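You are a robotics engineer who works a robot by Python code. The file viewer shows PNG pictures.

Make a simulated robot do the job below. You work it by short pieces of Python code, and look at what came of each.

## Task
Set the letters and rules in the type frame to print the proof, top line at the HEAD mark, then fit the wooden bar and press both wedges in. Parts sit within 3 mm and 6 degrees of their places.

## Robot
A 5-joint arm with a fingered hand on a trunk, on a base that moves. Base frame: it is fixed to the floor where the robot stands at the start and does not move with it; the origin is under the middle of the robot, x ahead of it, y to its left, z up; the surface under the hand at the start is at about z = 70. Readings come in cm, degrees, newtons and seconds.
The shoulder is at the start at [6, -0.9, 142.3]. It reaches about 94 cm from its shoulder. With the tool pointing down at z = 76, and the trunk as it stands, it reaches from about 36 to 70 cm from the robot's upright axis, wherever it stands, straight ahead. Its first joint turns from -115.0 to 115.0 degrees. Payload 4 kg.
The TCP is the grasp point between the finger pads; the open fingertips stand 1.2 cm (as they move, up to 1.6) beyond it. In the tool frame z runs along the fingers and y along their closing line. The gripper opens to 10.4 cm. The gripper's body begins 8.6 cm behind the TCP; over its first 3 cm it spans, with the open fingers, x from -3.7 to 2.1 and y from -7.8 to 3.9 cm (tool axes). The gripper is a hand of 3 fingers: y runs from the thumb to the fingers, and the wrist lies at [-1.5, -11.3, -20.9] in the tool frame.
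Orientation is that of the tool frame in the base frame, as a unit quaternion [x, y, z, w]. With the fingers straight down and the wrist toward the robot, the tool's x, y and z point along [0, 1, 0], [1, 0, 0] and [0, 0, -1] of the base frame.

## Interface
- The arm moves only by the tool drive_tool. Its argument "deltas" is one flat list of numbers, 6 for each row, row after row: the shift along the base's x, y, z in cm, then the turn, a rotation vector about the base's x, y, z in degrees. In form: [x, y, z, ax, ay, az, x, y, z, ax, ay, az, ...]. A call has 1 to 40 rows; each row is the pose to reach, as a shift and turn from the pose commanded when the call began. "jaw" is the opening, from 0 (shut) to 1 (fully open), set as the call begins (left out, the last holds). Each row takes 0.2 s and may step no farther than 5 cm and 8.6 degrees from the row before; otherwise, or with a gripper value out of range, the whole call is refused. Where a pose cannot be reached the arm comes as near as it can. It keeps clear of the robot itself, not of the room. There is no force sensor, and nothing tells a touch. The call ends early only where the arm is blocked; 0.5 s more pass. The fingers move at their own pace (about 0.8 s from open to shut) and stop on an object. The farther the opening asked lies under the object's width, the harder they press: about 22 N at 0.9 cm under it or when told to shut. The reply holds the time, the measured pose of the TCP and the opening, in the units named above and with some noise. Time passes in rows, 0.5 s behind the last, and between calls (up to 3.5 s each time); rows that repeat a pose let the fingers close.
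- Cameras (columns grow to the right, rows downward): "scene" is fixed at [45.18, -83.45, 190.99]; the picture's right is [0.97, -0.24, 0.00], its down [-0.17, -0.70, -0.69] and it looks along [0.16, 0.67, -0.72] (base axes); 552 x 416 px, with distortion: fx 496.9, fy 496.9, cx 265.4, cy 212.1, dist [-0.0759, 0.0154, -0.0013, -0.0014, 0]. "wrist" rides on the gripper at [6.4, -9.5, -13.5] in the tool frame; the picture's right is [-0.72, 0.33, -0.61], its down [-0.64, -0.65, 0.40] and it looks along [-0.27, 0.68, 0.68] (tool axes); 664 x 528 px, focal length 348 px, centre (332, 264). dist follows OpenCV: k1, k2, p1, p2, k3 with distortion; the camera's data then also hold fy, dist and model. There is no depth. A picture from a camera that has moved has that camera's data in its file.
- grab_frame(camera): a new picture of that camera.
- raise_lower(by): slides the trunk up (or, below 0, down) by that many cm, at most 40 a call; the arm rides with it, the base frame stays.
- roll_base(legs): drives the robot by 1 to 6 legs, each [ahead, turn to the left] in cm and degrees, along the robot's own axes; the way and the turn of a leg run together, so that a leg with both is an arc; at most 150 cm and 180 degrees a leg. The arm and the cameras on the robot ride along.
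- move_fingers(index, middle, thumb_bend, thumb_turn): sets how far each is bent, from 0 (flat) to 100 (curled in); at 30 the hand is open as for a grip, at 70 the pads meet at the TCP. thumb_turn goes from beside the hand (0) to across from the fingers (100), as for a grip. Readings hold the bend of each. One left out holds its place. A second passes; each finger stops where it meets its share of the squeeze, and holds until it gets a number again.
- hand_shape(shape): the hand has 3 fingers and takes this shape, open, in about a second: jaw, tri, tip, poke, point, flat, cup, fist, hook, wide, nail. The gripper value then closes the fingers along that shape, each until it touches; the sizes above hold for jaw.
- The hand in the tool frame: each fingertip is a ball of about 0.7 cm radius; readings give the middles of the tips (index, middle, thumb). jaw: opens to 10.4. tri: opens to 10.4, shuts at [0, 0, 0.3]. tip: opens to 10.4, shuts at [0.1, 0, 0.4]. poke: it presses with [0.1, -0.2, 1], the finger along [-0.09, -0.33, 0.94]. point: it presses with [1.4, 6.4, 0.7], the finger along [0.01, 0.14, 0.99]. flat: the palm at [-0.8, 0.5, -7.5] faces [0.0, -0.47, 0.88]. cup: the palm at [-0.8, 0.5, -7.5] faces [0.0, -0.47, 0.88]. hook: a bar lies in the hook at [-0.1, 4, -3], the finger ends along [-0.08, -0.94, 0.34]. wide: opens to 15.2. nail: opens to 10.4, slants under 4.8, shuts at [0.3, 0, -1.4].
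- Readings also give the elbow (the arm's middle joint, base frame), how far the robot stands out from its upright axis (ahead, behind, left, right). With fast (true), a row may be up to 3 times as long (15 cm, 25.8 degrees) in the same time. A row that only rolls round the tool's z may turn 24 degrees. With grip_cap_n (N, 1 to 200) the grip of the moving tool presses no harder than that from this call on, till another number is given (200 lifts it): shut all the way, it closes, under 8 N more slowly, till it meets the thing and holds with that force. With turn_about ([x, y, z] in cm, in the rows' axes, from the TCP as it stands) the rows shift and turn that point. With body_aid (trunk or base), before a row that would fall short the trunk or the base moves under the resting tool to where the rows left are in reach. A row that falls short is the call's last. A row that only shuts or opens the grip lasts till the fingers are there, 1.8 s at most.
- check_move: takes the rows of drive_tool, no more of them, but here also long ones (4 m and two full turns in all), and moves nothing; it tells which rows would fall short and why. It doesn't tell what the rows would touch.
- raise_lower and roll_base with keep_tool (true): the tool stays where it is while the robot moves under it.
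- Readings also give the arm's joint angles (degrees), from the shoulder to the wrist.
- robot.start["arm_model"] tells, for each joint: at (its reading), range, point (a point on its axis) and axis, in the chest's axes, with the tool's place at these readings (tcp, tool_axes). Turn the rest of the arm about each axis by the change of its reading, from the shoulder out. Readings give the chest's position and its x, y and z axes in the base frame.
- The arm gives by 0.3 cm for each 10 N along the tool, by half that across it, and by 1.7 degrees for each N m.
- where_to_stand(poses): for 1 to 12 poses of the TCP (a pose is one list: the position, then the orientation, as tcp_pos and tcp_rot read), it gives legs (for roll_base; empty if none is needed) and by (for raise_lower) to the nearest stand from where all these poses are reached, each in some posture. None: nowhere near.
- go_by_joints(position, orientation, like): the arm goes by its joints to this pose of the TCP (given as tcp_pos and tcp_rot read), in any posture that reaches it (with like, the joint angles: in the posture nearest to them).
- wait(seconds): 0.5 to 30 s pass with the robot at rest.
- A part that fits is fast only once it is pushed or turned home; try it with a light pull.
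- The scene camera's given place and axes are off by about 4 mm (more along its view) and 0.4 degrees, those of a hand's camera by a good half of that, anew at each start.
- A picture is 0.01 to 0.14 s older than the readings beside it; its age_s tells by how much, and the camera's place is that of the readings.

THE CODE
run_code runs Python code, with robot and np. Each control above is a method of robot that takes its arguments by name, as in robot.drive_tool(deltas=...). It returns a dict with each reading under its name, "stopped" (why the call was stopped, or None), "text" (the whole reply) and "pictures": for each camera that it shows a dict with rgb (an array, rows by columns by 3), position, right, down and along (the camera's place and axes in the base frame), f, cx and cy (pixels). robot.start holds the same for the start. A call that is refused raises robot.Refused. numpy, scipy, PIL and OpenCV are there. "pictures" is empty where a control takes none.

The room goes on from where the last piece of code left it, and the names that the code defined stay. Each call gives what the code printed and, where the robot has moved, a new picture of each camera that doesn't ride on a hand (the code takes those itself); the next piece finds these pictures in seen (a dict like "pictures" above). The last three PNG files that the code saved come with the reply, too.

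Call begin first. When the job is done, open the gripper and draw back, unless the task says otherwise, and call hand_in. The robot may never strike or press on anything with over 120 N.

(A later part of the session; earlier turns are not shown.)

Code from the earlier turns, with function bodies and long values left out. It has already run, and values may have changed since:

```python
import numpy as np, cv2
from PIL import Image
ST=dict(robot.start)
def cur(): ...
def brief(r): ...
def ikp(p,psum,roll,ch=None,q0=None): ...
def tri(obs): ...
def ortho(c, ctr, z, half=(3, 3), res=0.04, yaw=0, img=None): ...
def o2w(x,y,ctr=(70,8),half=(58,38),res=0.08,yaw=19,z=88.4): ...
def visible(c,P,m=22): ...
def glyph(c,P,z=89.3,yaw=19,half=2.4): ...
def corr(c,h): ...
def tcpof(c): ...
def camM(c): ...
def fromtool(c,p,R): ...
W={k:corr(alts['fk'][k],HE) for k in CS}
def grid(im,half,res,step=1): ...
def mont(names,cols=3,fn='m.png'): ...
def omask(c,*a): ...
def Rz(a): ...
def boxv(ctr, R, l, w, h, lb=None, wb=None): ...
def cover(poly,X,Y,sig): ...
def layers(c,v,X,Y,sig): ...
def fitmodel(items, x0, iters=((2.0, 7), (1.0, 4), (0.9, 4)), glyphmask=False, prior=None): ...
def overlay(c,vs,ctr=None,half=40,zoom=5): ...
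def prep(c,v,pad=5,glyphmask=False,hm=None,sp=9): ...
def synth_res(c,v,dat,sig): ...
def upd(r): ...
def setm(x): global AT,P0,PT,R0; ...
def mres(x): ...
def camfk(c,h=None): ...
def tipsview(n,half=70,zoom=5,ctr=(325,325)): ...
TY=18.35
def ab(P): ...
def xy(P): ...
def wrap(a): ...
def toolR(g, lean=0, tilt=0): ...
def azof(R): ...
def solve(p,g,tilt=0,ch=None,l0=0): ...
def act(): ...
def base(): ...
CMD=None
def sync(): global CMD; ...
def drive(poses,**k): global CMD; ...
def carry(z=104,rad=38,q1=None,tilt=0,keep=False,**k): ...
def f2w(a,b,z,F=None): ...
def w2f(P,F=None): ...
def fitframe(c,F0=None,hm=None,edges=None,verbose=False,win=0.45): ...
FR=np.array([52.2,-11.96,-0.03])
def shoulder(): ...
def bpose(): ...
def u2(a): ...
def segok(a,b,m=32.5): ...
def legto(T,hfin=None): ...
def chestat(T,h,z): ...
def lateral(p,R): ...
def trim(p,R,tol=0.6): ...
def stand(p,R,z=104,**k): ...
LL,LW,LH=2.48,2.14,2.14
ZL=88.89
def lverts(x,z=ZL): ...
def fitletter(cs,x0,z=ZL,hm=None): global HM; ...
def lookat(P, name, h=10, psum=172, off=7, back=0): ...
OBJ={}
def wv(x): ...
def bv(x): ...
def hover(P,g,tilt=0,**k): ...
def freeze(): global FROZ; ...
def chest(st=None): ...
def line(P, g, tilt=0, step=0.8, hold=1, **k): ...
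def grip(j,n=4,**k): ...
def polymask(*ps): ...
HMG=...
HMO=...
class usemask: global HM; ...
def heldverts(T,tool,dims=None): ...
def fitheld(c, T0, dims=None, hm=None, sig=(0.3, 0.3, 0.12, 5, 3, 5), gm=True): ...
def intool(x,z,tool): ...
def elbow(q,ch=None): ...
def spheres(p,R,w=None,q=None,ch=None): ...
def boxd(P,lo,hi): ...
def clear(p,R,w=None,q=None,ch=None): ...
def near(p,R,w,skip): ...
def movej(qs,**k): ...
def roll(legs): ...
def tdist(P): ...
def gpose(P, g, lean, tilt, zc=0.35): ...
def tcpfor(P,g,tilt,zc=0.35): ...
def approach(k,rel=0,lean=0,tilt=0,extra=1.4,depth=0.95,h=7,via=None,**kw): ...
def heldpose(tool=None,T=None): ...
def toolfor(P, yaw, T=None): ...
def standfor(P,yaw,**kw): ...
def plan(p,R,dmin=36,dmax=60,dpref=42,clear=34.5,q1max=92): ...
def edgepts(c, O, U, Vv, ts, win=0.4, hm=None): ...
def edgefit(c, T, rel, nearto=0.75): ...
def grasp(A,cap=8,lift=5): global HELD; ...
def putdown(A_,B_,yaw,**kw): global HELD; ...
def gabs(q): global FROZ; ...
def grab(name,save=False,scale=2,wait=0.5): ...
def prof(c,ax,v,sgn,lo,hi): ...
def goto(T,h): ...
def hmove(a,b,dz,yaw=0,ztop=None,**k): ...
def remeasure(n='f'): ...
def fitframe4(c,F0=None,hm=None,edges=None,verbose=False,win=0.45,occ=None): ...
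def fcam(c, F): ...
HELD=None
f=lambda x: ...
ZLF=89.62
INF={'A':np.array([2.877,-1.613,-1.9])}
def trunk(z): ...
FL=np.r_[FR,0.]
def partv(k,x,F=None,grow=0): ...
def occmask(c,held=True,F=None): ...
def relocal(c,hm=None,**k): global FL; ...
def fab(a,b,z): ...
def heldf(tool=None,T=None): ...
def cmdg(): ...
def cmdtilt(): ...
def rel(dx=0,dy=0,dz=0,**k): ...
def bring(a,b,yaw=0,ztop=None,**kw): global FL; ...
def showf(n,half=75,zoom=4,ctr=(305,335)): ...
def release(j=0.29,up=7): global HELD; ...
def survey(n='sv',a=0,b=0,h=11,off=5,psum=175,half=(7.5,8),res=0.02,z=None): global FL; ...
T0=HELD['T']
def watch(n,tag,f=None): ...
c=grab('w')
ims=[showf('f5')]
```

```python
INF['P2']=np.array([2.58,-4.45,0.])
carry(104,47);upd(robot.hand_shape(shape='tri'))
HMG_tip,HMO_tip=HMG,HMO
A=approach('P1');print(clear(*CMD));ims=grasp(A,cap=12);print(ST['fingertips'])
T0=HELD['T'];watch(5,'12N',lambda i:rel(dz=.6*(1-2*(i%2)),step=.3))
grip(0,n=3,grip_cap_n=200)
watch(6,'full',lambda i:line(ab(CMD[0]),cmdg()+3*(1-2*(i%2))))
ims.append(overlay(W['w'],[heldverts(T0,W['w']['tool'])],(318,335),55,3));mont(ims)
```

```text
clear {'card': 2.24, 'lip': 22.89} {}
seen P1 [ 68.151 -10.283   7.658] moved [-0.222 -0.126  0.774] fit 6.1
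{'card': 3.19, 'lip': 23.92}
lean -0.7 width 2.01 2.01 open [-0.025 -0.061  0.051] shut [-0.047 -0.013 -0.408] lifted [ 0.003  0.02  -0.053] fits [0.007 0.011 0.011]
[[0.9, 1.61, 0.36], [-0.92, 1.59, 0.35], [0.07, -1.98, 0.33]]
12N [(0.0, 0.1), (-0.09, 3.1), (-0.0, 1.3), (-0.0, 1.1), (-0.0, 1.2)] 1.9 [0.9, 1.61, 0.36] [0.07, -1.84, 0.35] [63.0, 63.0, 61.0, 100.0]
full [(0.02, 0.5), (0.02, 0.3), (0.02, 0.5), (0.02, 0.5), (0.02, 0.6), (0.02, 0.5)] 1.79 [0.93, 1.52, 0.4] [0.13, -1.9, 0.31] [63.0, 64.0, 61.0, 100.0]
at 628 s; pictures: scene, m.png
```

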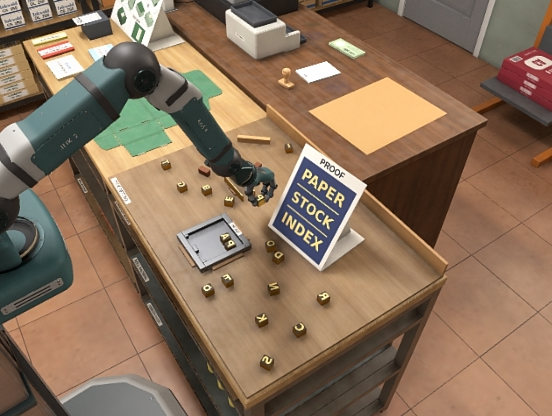

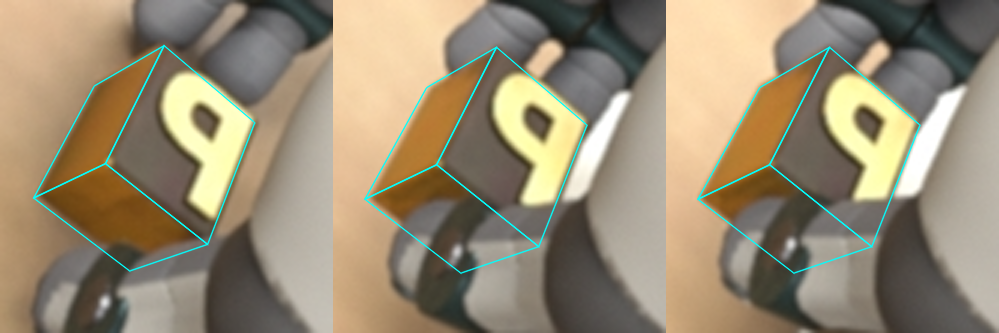

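```python
HMG=polymask([(278,365),(285,345),(298,338),(314,337),(328,341),(345,340),(352,315),(379,285),(400,430),(330,415),(280,395)],[(298,305),(300,285),(326,262),(345,232),(400,200),(379,290),(362,303),(341,316),(318,298),(308,311)])
bring(3.2,0.9);remeasure('f0');hmove(3.2,0.9,2.6);remeasure('f1')
hmove(3.2,0.9,1.4,step=.4);remeasure('f2')
hmove(3.2,0.9,0.15,step=.3);remeasure('f3');ims=[showf('f3')]
hmove(3.2,0.3,0.12,step=.15);remeasure('f4')
hmove(3.2,0.0,0.12,step=.1);remeasure('f5');ims.append(showf('f5'))
mont(ims,2)
```

```text
stand [-0.12 46.12]
lean -0.6 picked with -0.7
f0 in hand [0.045 0.028 1.317] 0.02 frame [ 0.031 -0.015  0.111  0.042] (13, 42, 0.018) -> part [ 3.216  0.936 93.578  1.236  0.106]
f1 in hand [-0.006  0.015 -0.215] 0.021 frame [-0.052 -0.126  0.108  0.05 ] (10, 42, 0.019) -> part [ 3.278  1.026 92.213 -0.212  0.945]
f2 in hand [ 0.    -0.004  0.274] 0.019 frame [-0.027 -0.089  0.355  0.007] (10, 42, 0.017) -> part [ 3.178  0.846 91.063  0.027  0.707]
f3 in hand [-0.001  0.001 -0.181] 0.018 frame [-0.009 -0.122  0.383 -0.037] (10, 40, 0.016) -> part [ 3.181  0.932 89.813 -0.209  0.764]
f4 in hand [0.009 0.013 0.032] 0.021 frame [ 0.142 -0.104  0.17  -0.052] (12, 41, 0.017) -> part [ 3.057  0.307 89.755  0.245  0.173]
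f5 in hand [-0.02   0.001 -0.883] 0.022 frame [ 0.073 -0.035  0.135 -0.045] (13, 40, 0.012) -> part [ 3.248 -0.067 89.733 -0.848  0.133]
at 653 s; pictures: scene, m.png
```

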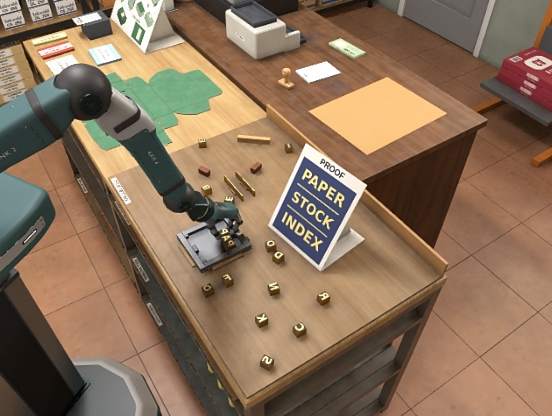

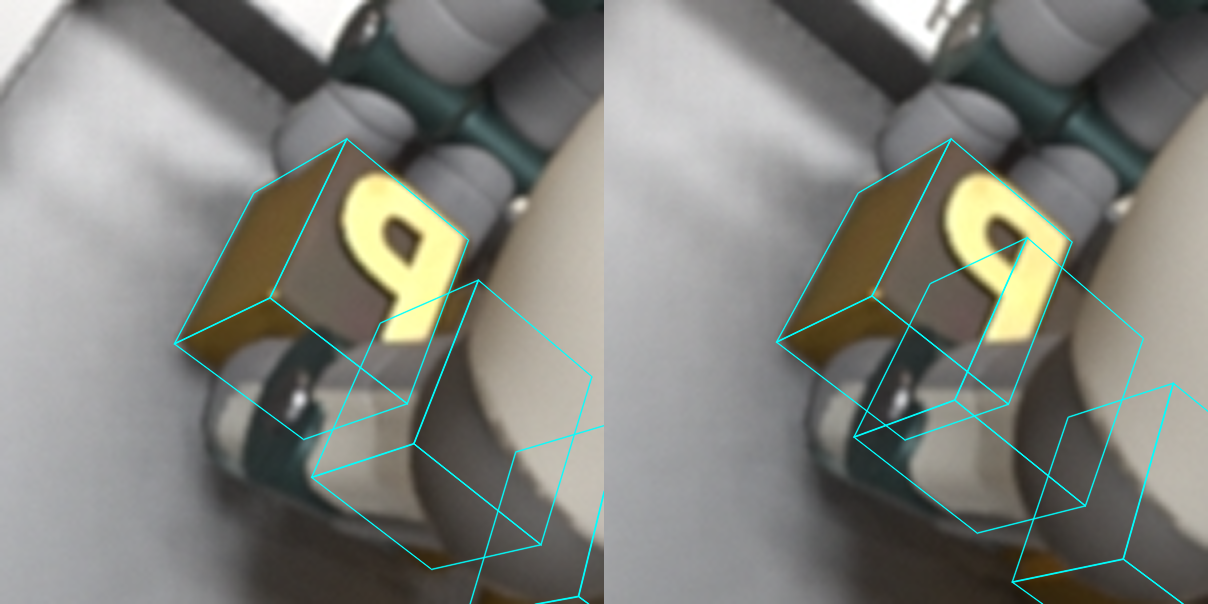

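```python
for i in range(3):
    rel(dy=-0.1,step=.1);remeasure('f5')
rel(dy=0.12,step=.1);remeasure('f6')
im=release(j=0.28)
Image.fromarray(survey(b=-1)).save('a.png')
```

```text
f5 in hand [0.005 0.003 0.472] 0.023 frame [ 0.074 -0.134  0.129 -0.039] (13, 39, 0.013) -> part [ 3.251 -0.064 89.727 -0.37   0.064]
f5 in hand [ 0.004 -0.01  -0.078] 0.019 frame [ 0.105 -0.176  0.2   -0.009] (13, 40, 0.014) -> part [ 3.225 -0.135 89.697 -0.52   0.006]
f5 in hand [0.009 0.025 0.201] 0.021 frame [ 0.075 -0.247  0.098  0.001] (13, 40, 0.016) -> part [ 3.263 -0.132 89.687 -0.216  0.075]
f6 in hand [ 0.012 -0.     0.505] 0.024 frame [ 0.125 -0.124  0.174 -0.001] (13, 38, 0.015) -> part [ 3.225 -0.141 89.689  0.213  0.008]
frame [-0.029 -0.033  0.244  0.002] (57, 59, 0.022)
at 664 s; pictures: scene, a.png
```

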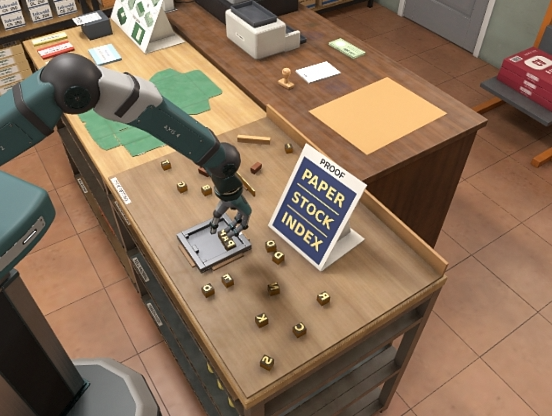

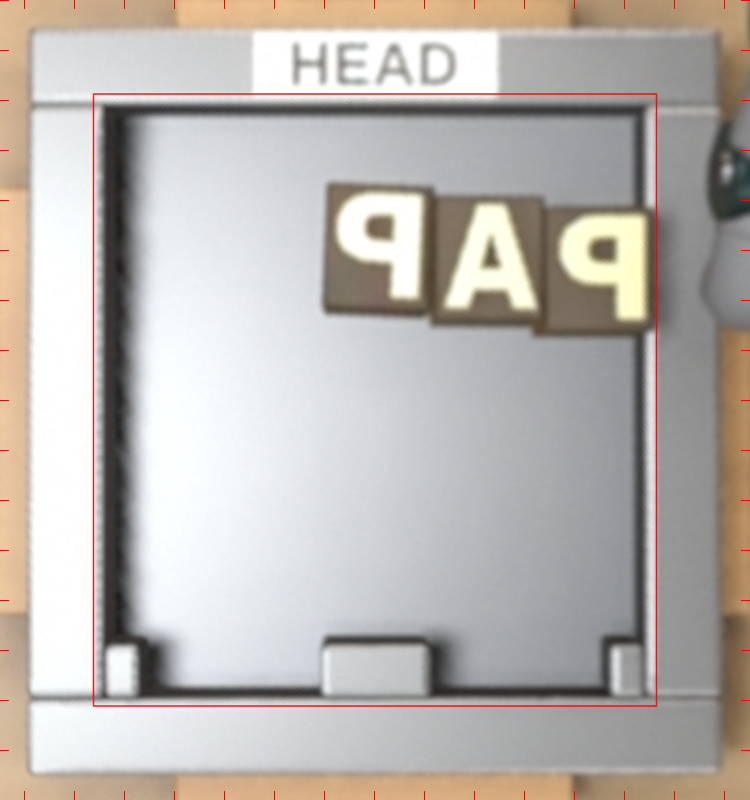

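```python
INF['P1']=np.array([3.03,-0.08,-1.]);INF['A']=np.array([2.8,-2.28,-1.])
HMG=HMG_tip
def fetch(k,**kw):
    A=approach(k,**kw);ims=grasp(A,cap=10);grip(0,n=4,grip_cap_n=200)
    c=grab('w');T,d,e=edgefit(c,HELD['T'],HELD['rel']);print('full grip',d,ST['grip_width'])
    assert np.abs(d[:2]).max()<.3;HELD['T']=T;return ims
def pack(b,n=4):
    # ease to the right until the part stops
    last=heldf()[1]
    for i in range(n):
        rel(dy=-0.1,step=.1);remeasure('fp');x=heldf()[1]
        if last-x<0.04 and x<b+0.12:break
        last=x
    rel(dy=0.08,step=.1)
def setletter(a,b,gap=0.6):
    bring(a,b+gap);remeasure('f0');hmove(a,b+gap,2.6);remeasure('f1')
    hmove(a,b+gap,0.2,step=.35);remeasure('f3');x=heldf();assert abs(x[0]-a)<.35 and abs(x[1]-b-gap)<.35
    hmove(a,b+0.05,0.12,step=.15);remeasure('f4');pack(b);c=remeasure('f5');im=showf('f5');return [im,release()]
carry(104,47);upd(robot.hand_shape(shape='tip'))
ims=fetch('E2')
ims=setletter(2.9,2.06);mont(ims,2)
```

```text
clear {'card': 37.13, 'lip': 22.1} {}
seen E2 [ 69.415  27.226 -23.203] moved [ 0.067 -0.317  0.29 ] fit 6.0
lean -0.2 width 1.99 1.99 open [ 0.033 -0.102  0.073] shut [ 0.025 -0.005  0.31 ] lifted [0.012 0.003 0.142] fits [0.005 0.005 0.004]
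full grip [0.01  0.008 2.2  ] 1.74
stand [-0.14 42.11]
lean -0.1 picked with -0.2
in-hand reading rejected
f0 in hand [ 0.007  0.083 -4.341] 0.036 frame [ 0.024 -0.168  0.442  0.045] (7, 41, 0.017) -> part [ 2.897  2.805 93.575 -0.412  0.127]
f1 in hand [-0.044  0.06   0.452] 0.017 frame [ 0.095 -0.039  0.311 -0.112] (9, 40, 0.017) -> part [ 2.779  2.598 92.377  0.583  0.313]
f3 in hand [ 0.039  0.018 -0.843] 0.011 frame [ 0.098 -0.117 -0.002 -0.115] (8, 40, 0.017) -> part [ 2.92   2.771 89.823 -0.53   0.147]
f4 in hand [-0.024  0.032 -1.396] 0.011 frame [ 0.02  -0.143  0.195 -0.074] (8, 40, 0.016) -> part [ 2.962  2.158 89.698 -1.592  0.72 ]
fp in hand [ 0.002  0.005 -0.183] 0.012 frame [ 0.037 -0.181  0.212 -0.019] (8, 40, 0.016) -> part [ 2.947  2.101 89.643 -1.792  0.794]
fp in hand [-0.001  0.021  0.25 ] 0.015 frame [ 0.033 -0.23   0.173 -0.   ] (8, 40, 0.014) -> part [ 2.95   2.074 89.624 -1.502  0.868]
f5 in hand [-0.007  0.004  0.162] 0.017 frame [ 0.048 -0.147  0.171 -0.01 ] (8, 40, 0.014) -> part [ 2.927  2.074 89.634 -1.338  0.809]
at 725 s; pictures: scene, m.png
```

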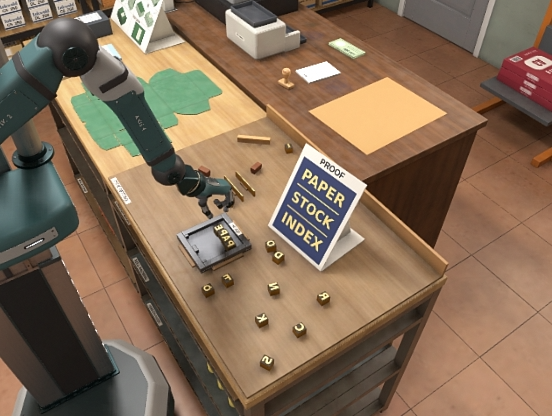

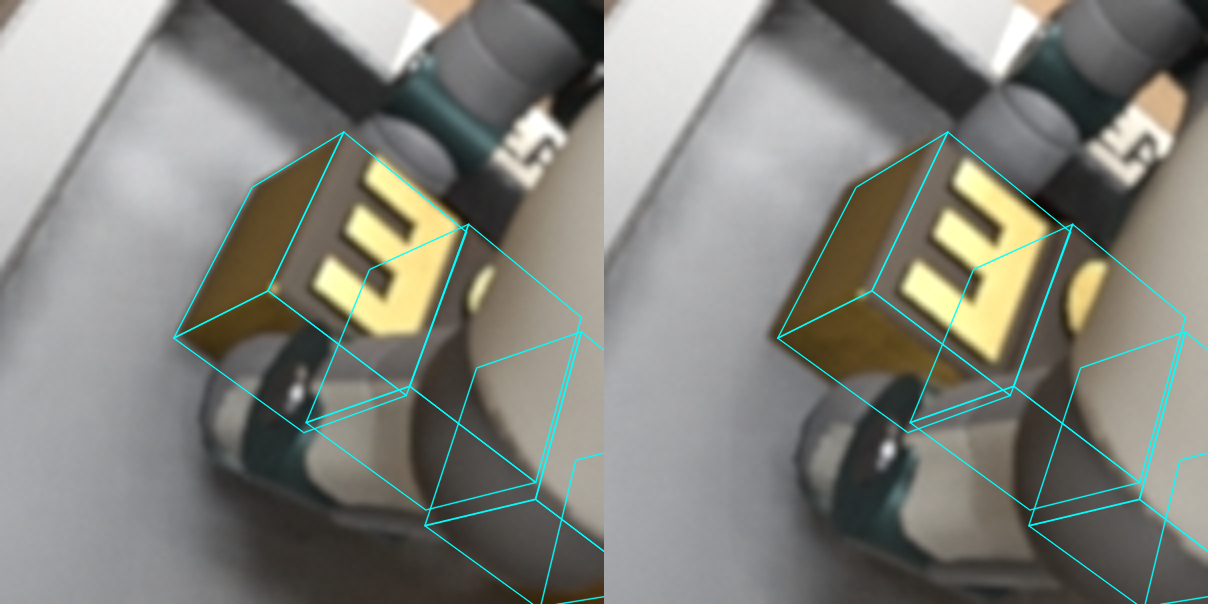

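```python
ims=fetch('R')
def lastletter(a,b=4.28):
    bring(a,b+.3);remeasure('f0');hmove(a,b+.6,2.6);remeasure('f1')
    hmove(a,b+.6,1.55,step=.35);remeasure('f2')
    hmove(a,b+.05,1.5,step=.15);remeasure('f3');pack(b,3);remeasure('f4')
lastletter(2.85);mont([showf('f2',ctr=(290,335)),showf('f4',ctr=(290,335))],2)
```

```text
clear {'card': 6.21, 'lip': 25.18} {}
seen R [ 65.922 -43.098  -0.233] moved [-0.115 -0.247 -0.315] fit 6.9
lean 0.1 width 2.22 2.22 open [ 0.007  0.088 -0.357] shut [-0.014 -0.012  0.8  ] lifted [-0.008  0.021 -0.045] fits [0.005 0.004 0.004]
full grip [ 0.112 -0.004 -0.205] 1.8
stand [ 0.31 41.93]
lean -0.1 picked with 0.1
Traceback (most recent call last):
  File "code58", line 7, in <module>
    lastletter(2.85);mont([showf('f2',ctr=(290,335)),showf('f4',ctr=(290,335))],2)
    ~~~~~~~~~~^^^^^^
  File "code58", line 4, in lastletter
    bring(a,b+.3);remeasure('f0');hmove(a,b+.6,2.6);remeasure('f1')
                  ~~~~~~~~~^^^^^^
  File "code46", line 13, in remeasure
    c=grab(n);T1,d,e=edgefit(c,HELD['T'],HELD['rel']);r=relocal(c)
                                                        ~~~~~~~^^^
  File "code50", line 17, in relocal
    assert info and info[0]>=6 and info[1]>=6 and np.abs(d).max()<0.8,(d,info)
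           ^^^^^^^^^^^^^^^^^^^^^^^^^^^^^^^^^^^^^^^^^^^^^^^^^^^^^^^^^^
AssertionError: (array([ 0.173, -0.03 ,  0.464, -0.031]), (3, 38, 0.016))
at 753 s; pictures: scene
```

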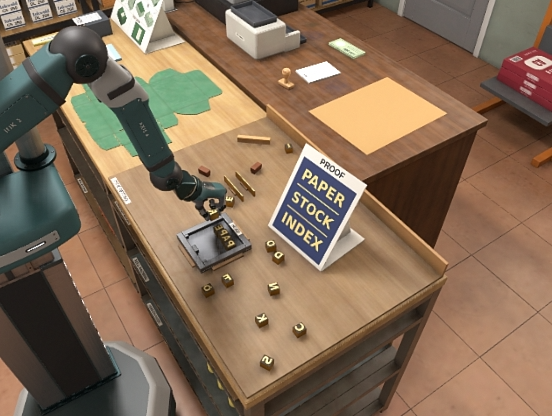

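```python
def relocal(c,hm=None,**k):
    global FL
    F,info=fitframe4(c,hm=hm,occ=occmask(c,F=np.r_[FR,0]),**k);d=F-np.r_[FR,0]
    if not(info and info[0]>=2 and info[1]>=8 and np.abs(d[[0,1,3]]).max()<0.5 and abs(d[2])<1.2):
        print('frame reading rejected',d,info);return FL-np.r_[FR,0],None
    FL=F;return d,info
def lastletter(a,b=4.28,first=True):
    if first:bring(a,b+.3)
    remeasure('f0');hmove(a,b+.6,2.6);remeasure('f1')
    hmove(a,b+.6,1.55,step=.35);remeasure('f2')
    hmove(a,b+.05,1.5,step=.15);remeasure('f3');pack(b,3);remeasure('f4')
lastletter(2.85,first=False);mont([showf('f2',ctr=(290,335)),showf('f4',ctr=(290,335))],2)
```

```text
f0 in hand [ 0.003 -0.022  1.489] 0.01 frame [ 0.172 -0.03   0.466 -0.033] (3, 38, 0.016) -> part [ 2.718  4.566 93.653  1.053  0.223]
f1 in hand [0.    0.001 0.137] 0.014 frame [ 0.171 -0.158 -0.105 -0.112] (3, 32, 0.016) -> part [ 2.802  5.037 92.299  0.708  0.75 ]
f2 in hand [ 0.004  0.023 -0.707] 0.008 frame [ 0.166 -0.04  -0.033 -0.124] (3, 32, 0.015) -> part [ 2.866  4.781 91.182 -0.779  1.13 ]
f3 in hand [-0.001  0.002 -0.158] 0.009 frame [ 0.204 -0.077  0.279 -0.041] (3, 32, 0.014) -> part [ 2.835  4.354 91.037 -0.471  0.241]
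fp in hand [ 0.009 -0.    -0.153] 0.01 frame [ 0.115 -0.089  0.325 -0.026] (3, 33, 0.015) -> part [ 2.936  4.263 91.022 -0.67   0.167]
fp in hand [ 0.01  -0.012  0.352] 0.009 frame [ 0.096 -0.147  0.343 -0.055] (3, 33, 0.015) -> part [ 2.966  4.209 91.05  -0.335  0.092]
fp in hand [ 0.007 -0.007 -0.245] 0.009 frame [ 0.041 -0.206  0.351 -0.071] (3, 33, 0.015) -> part [ 3.029  4.161 91.067 -0.588  0.017]
f4 in hand [-0.008  0.016 -0.036] 0.008 frame [ 0.047 -0.148  0.346 -0.06 ] (3, 33, 0.014) -> part [ 3.014  4.198 91.056 -0.618  0.077]
at 763 s; pictures: scene, m.png
```

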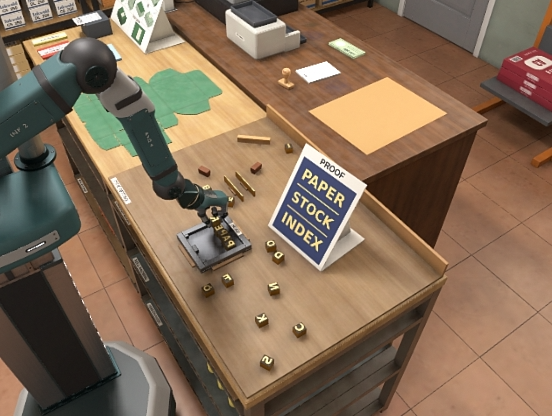

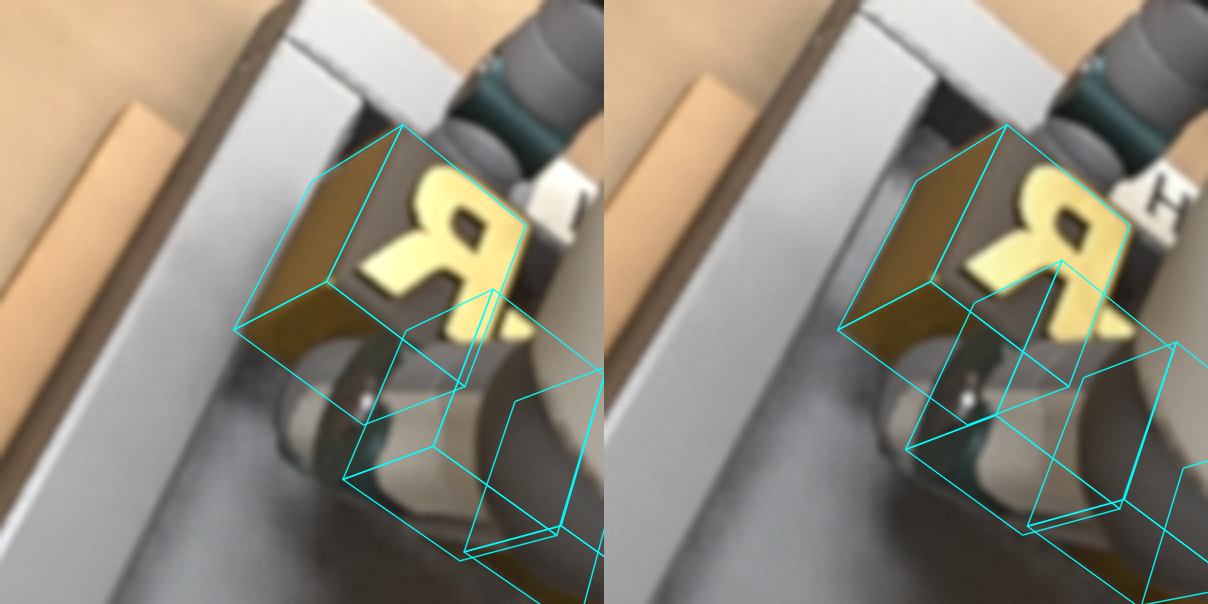

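```python
def lowerlast(a):
    rel(dy=0.08,step=.1);rel(dz=-0.5,step=.2);remeasure('f5');x=heldf()
    rel(dx=float(np.clip(a-x[0],-.2,.2)),dz=ZLF+0.06-x[2],step=.2);remeasure('f6');x=heldf();assert x[2]<ZLF+.3
    return release()
im=lowerlast(2.85)
Image.fromarray(survey(b=0)).save('a.png')
```

```text
f5 in hand [-0.022  0.029 -0.546] 0.01 frame [ 0.129 -0.178  0.288 -0.138] (3, 32, 0.013) -> part [ 2.907  4.34  90.634 -1.106  0.137]
f6 in hand [ 0.019 -0.009  0.758] 0.013 frame [ 0.109 -0.105  0.32  -0.082] (3, 32, 0.011) -> part [ 2.891  4.257 89.624 -0.38   0.136]
frame [-0.017 -0.052  0.011 -0.009] (57, 48, 0.023)
at 774 s; pictures: scene, a.png
```

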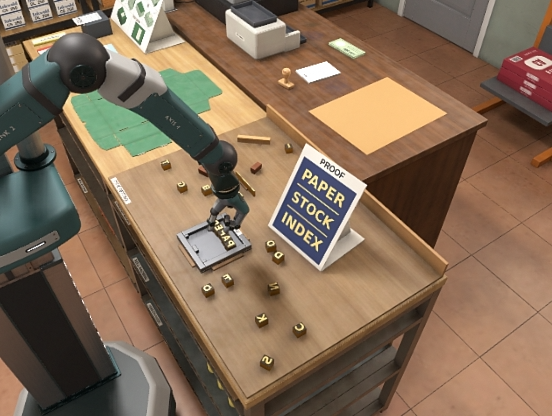

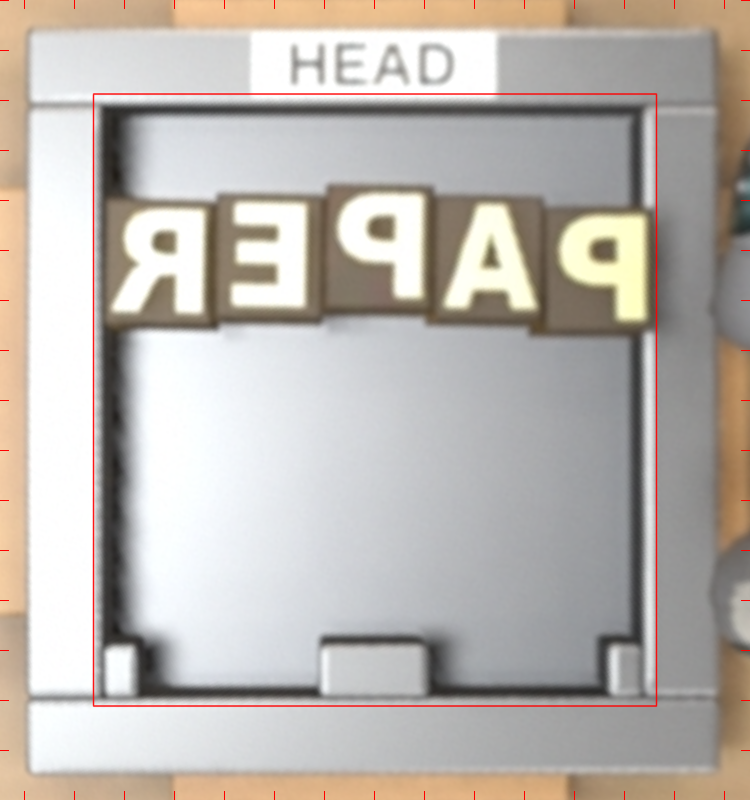

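```python
ZFL=ZLF-LH
for k,v in dict(R=[2.75,4.27,0],E2=[2.87,2.07,0],P1=[3.03,-.1,0],A=[2.8,-2.28,0],P2=[2.58,-4.47,0]).items():INF[k]=np.array(v,float)
HMP=polymask([(290,350),(300,305),(335,262),(345,235),(400,200),(400,440),(345,425),(305,385)])
TIP=np.array([0.15,-0.04,0.34])
def tipto(a,b,z,tilt=18,g=0,how=None,tip=None,**k):
    P=xy(fab(a,b,z));l=0;tip=TIP if tip is None else tip
    for i in range(3):
        p=P-toolR(g,l,tilt)@tip;q,l,e=solve(p,g,tilt,l0=l)
    return (how or line)(ab(p),g,tilt,**k)
def tipf(tip=None): return w2f(CMD[0]+CMD[1]@(TIP if tip is None else tip),FL)-[0,0,FL[3]]
def pokeready(a=0,b=0,tilt=18):
    global FL
    FL=np.r_[FR,0];carry(104,47);upd(robot.hand_shape(shape='poke'));print(ST['fingertips'])
    stand(*gpose(fab(a,b,ZFL+1),0,0,tilt));tipto(a,b,100,tilt,how=hover);tipto(a,b,ZFL+4.5,tilt,how=hover);c=grab('pk');print(relocal(c,hm=HMP))
def push(b,a0,a1,h=0.95,tilt=18,step=.2,hi=3.6):
    tipto(a0,b,ZFL+hi,tilt,step=1.2);tipto(a0,b,ZFL+h,tilt,step=.5)
    tipto(a1,b,ZFL+h,tilt,step=step,hold=2);c=grab('pk');F0=FL.copy();F,i=fitframe4(c,hm=HMP,occ=occmask(c))
    print('push',b,'give',(F-F0)[[0,1,3]],'tip',ST['fingertips'][0]);im=overlay(c,[],(305,335),75,3)
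    tipto(a1-.45,b,ZFL+h,tilt,step=.3);tipto(a1-.45,b,ZFL+hi,tilt,step=.8);return im
pokeready(0,0)
ims=[push(-0.1,0.3,2.95)]
Image.fromarray(survey(b=0)).save('a.png');mont(ims+[overlay(W['pk'],[],(305,335),75,3)],2)
```

```text
[[-0.01, 1.05, 0.65], [-0.97, -0.41, -4.12], [3.65, 4.02, -3.1]]
(array([-0.122, -0.134,  0.025,  0.187]), (25, 32, 0.02))
push -0.1 give [ 0.321 -0.036 -0.286] tip [0.23, 0.07, 0.29]
frame [ 0.013 -0.044 -0.167  0.068] (54, 48, 0.024)
at 812 s; pictures: scene, a.png, m.png
```

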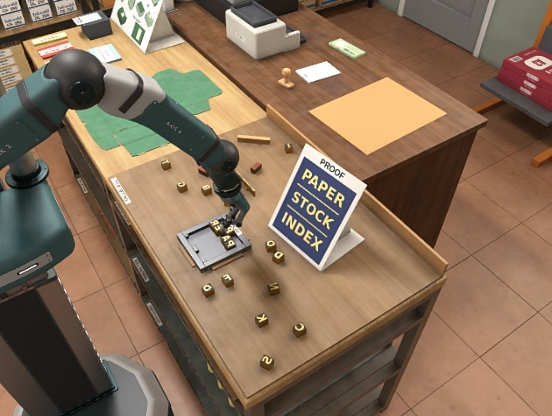

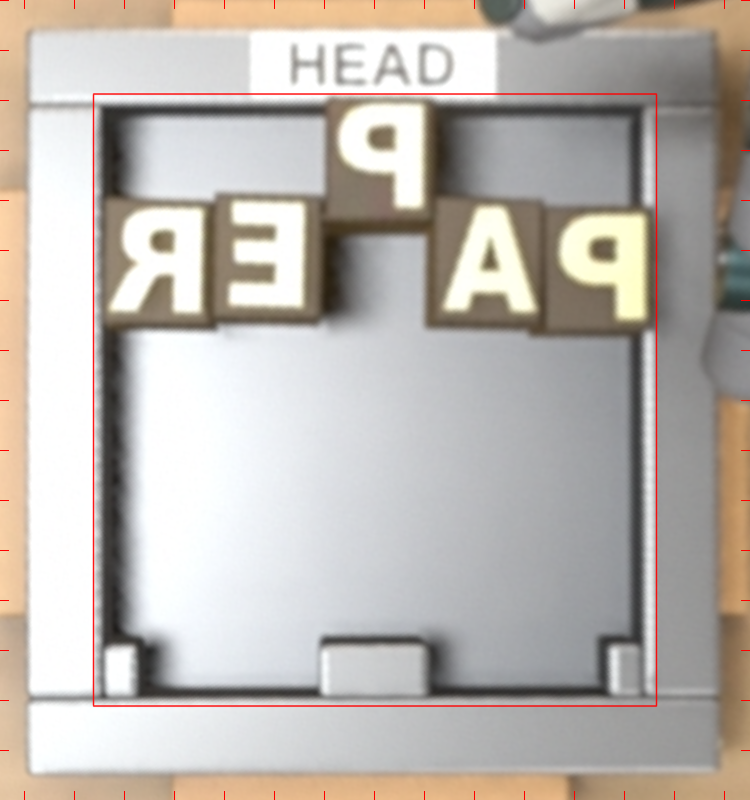

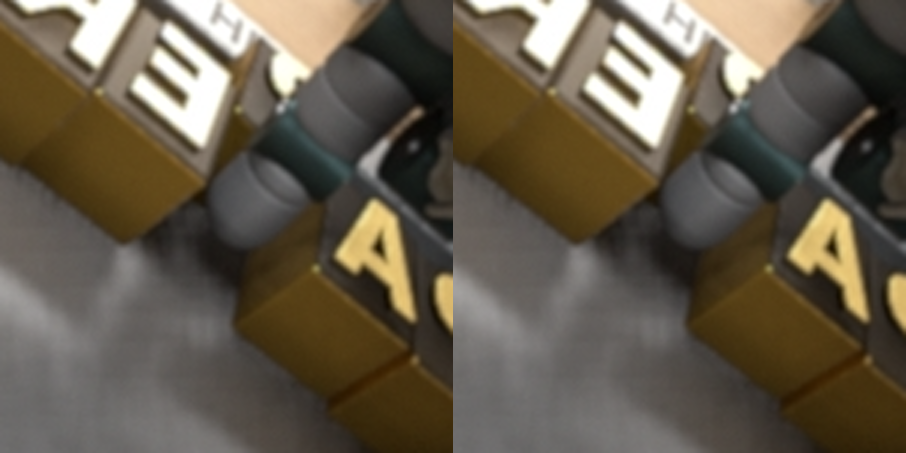

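```python
print(ST['fingertips'],ST['bend'])
tipto(0.3,-2.28,ZFL+6,18,how=hover);c=grab('pk0');print(relocal(c,hm=HMP))
ims=[]
for b in(-2.28,-4.35,2.07,4.25):ims.append(push(b,0.3,3.0))
Image.fromarray(survey(b=0)).save('a.png');mont(['pk0','pk'],2)
```

```text
[[0.09, 0.78, 0.5], [-0.9, -0.45, -4.7], [3.57, 3.91, -2.94]] [64.0, 93.0, 0.0, 8.0]
(array([-0.173, -0.168,  0.004,  0.19 ]), (31, 22, 0.019))
note: pk reading - command [0.058 0.247 1.248] [-0.338  0.416  1.446]
push -2.28 give [-0.044  0.025 -0.19 ] tip [0.16, 0.6, 0.53]
push -4.35 give [ 0.164 -0.007  0.044] tip [0.24, 0.01, 0.31]
push 2.07 give [ 0.388 -0.004 -0.107] tip [0.29, 0.08, 0.37]
note: pk reading - command [-0.001  0.28   1.186] [-0.186  0.247  1.259]
push 4.25 give [ 0.173  0.023 -0.219] tip [0.07, 0.49, 0.37]
frame [ 0.033 -0.088 -0.101  0.059] (49, 48, 0.024)
at 858 s; pictures: scene, a.png, m.png
```

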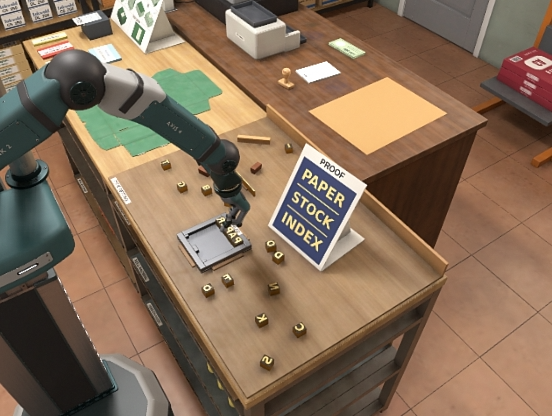

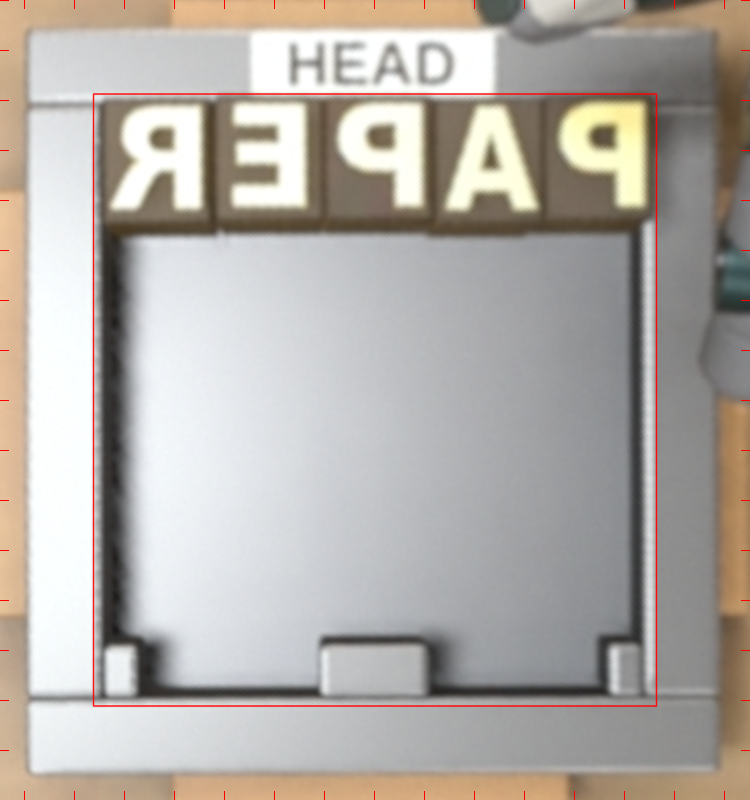

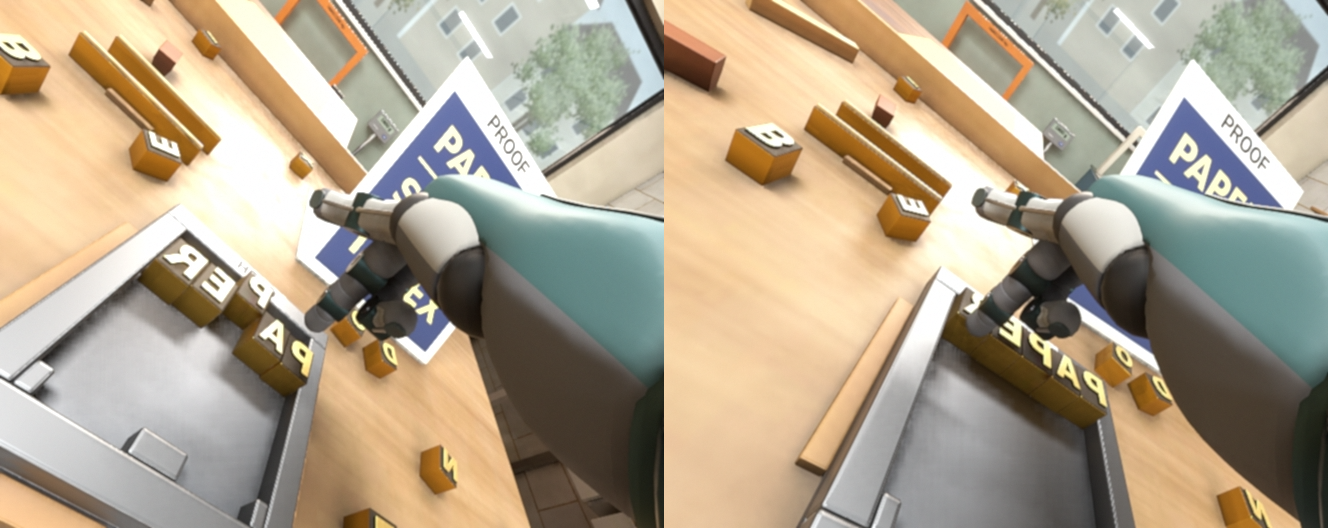

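```python
for k in INF:INF[k][0]=4.85
carry(104,47)
r=upd(robot.hand_shape(shape='jaw'));print(r['fingertips'],r['bend'])
r=upd(robot.hand_shape(shape='poke'));print(r['fingertips'],r['bend'])
r=upd(robot.wait(seconds=2));print(r['fingertips'],r['bend']);grab('q0')
r=grip(1,n=6);print(r['fingertips'],r['bend']);grab('q1')
r=upd(robot.hand_shape(shape='tip'));print(r['fingertips'],r['bend'])
r=upd(robot.move_fingers(index=60,middle=100,thumb_bend=20));print(r['fingertips'],r['bend']);grab('q2')
r=upd(robot.hand_shape(shape='point'));r=upd(robot.wait(seconds=1));print(r['fingertips'],r['bend']);grab('q3')
r=upd(robot.hand_shape(shape='tip'));print(r['fingertips'],r['bend'])
mont(['q0','q1','q2','q3'],2)
```

```text
[[0.27, 5.16, 0.54], [-1.07, 5.51, 0.34], [3.82, 4.29, -3.54]] [34.0, 33.0, 0.0, 0.0]
[[0.19, 0.67, 0.44], [-0.95, -0.4, -4.12], [1.19, 0.19, -3.76]] [65.0, 89.0, 100.0, 91.0]
[[0.18, 0.1, 0.31], [-0.93, -0.4, -4.69], [0.51, -0.31, -4.15]] [71.0, 93.0, 100.0, 100.0]
[[0.18, 0.1, 0.31], [-0.93, -0.4, -4.69], [0.51, -0.31, -4.15]] [71.0, 93.0, 100.0, 100.0]
[[0.03, 5.56, 0.29], [-0.93, -0.4, -4.69], [0.04, -5.66, 0.26]] [32.0, 93.0, 34.0, 98.0]
[[0.69, 2.98, 0.78], [-1.03, -0.77, -5.68], [-0.14, -6.71, -0.18]] [49.0, 100.0, 26.0, 97.0]
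[[1.42, 6.3, 0.05], [-1.07, -0.71, -5.64], [1.81, 3.09, -2.69]] [29.0, 100.0, 99.0, 87.0]
[[-0.02, 5.77, 0.26], [-0.91, -0.36, -4.7], [0.26, -5.34, 0.37]] [31.0, 94.0, 32.0, 96.0]
at 874 s; pictures: scene, m.png
```

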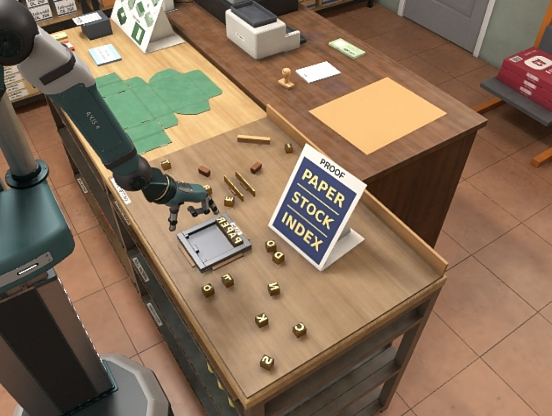

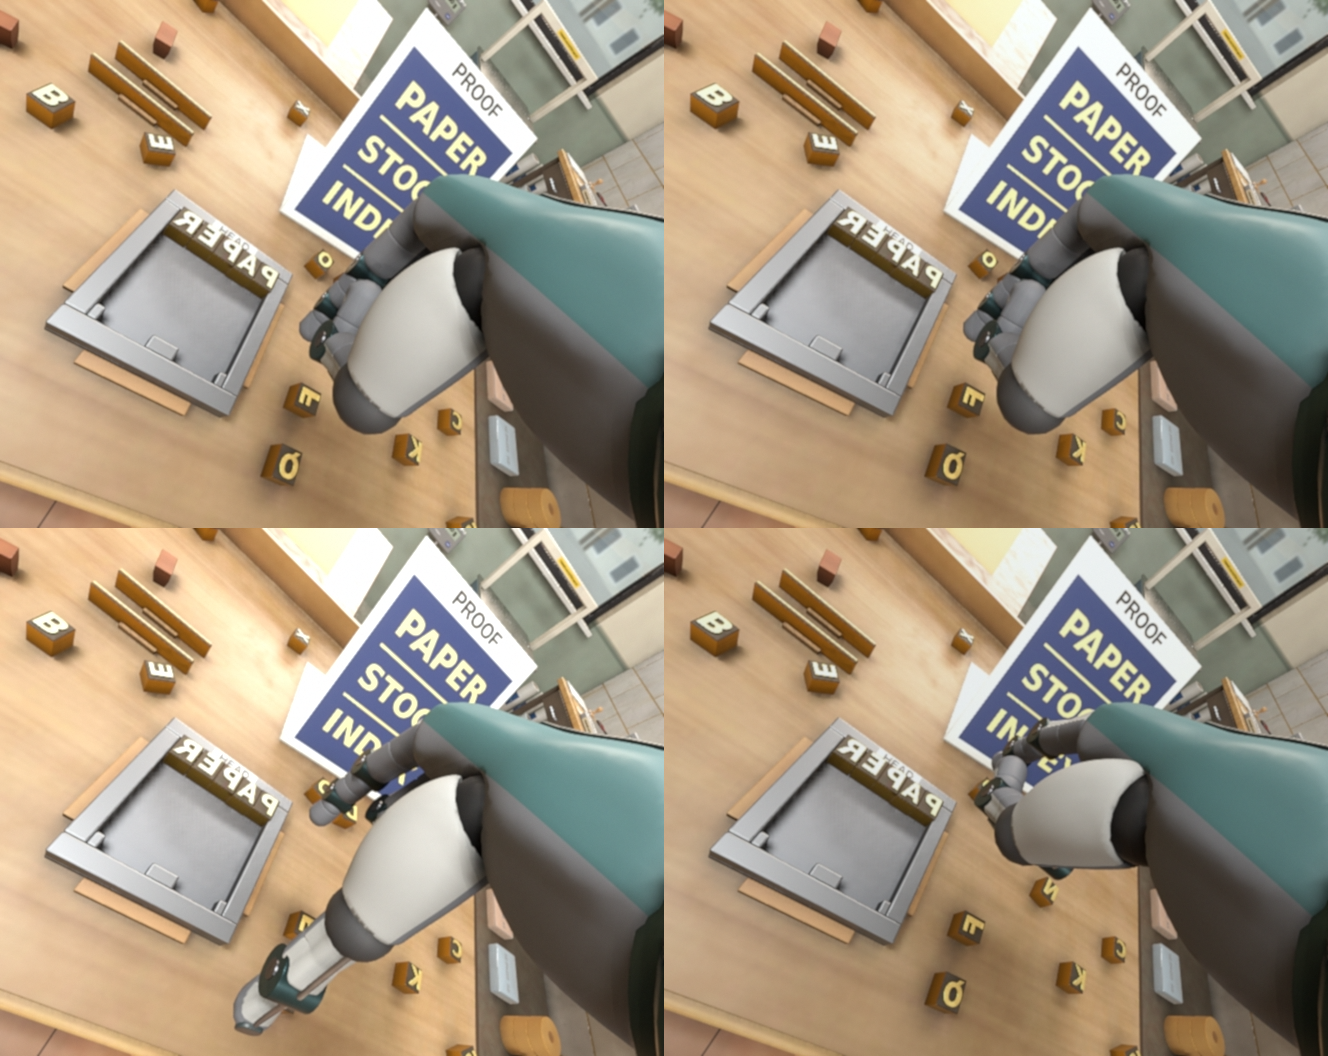

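```python
def shape(s):
    grip(1,n=5);upd(robot.hand_shape(shape=s));r=upd(robot.wait(seconds=2.5));print(s,r['fingertips'],r['bend'])
    t=np.array(r['fingertips'])
    if s=='poke':assert abs(t[0,1]-.05)<.3 and t[2,1]<.2 and t[2,0]<1
    else:assert t[2,1]<-5 and abs(t[2,0])<.6 and t[0,1]>5
shape('tri')
OBJ['R1']=np.array([67.33,3.07,89.15,9,11,.6]);OBJ['R2']=np.array([71.4,3.07,89.15,9,11,.6])
stand(*gpose([67.33,3.07,88.3],0,0,0))
lookat([69,3.07],'ru0',h=8,off=5.5,back=-1,psum=178)
hover([67.33,3.07,100],0,jaw=.22);hover([67.33,3.07,92.5],0);grab('ru1')
ims=[grid(ortho(W[n],xy([69.3,3.07]),ZL,(6.5,3.5),0.01,TY),(6.5,3.5),0.01) for n in('ru0','ru1')]
mont(ims,1)
```

```text
tri [[0.83, 5.42, 0.41], [-0.85, 5.91, 0.41], [0.01, -6.0, 0.24]] [32.0, 30.0, 33.0, 97.0]
Traceback (most recent call last):
  File "code64", line 10, in <module>
    lookat([69,3.07],'ru0',h=8,off=5.5,back=-1,psum=178)
    ~~~~~~^^^^^^^^^^^^^^^^^^^^^^^^^^^^^^^^^^^^^^^^^^^^^^
  File "code27", line 81, in lookat
    t=np.array(P[:2])-off*u2(az+90)-back*u2(az);q,e=ikp(xy([t[0],t[1],ZT+h]),psum,0);assert e<.05 and abs(q[0])<104,(q,e)
                                                                                            ^^^^^^^^^^^^^^^^^^^^^^^
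AssertionError: (array([-85.761,  94.414,  12.333,  71.252,   0.   ]), np.float64(5.511131149781581))
at 884 s; pictures: scene
```

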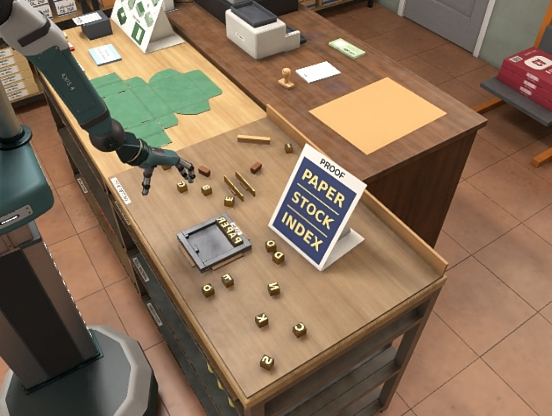

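```python
print(stand(*gpose([67.33,3.07,88.3],0,0,0),dmax=50),bpose());grip(.22)
lookat([69,3.07],'ru0',h=8,off=5.5,back=1,psum=172)
hover([67.33,3.07,100],0,jaw=.22);hover([67.33,3.07,92.5],0);grab('ru1')
ims=[grid(ortho(W[n],xy([69.3,3.07]),ZL,(6.5,3.5),0.01,TY),(6.5,3.5),0.01) for n in('ru0','ru1')]
mont(ims,1)
```

```text
(np.float64(0.11938148820547138), np.float64(50.070169163921214)) [  1.32    5.536 -40.035]
at 905 s; pictures: scene, m.png
```

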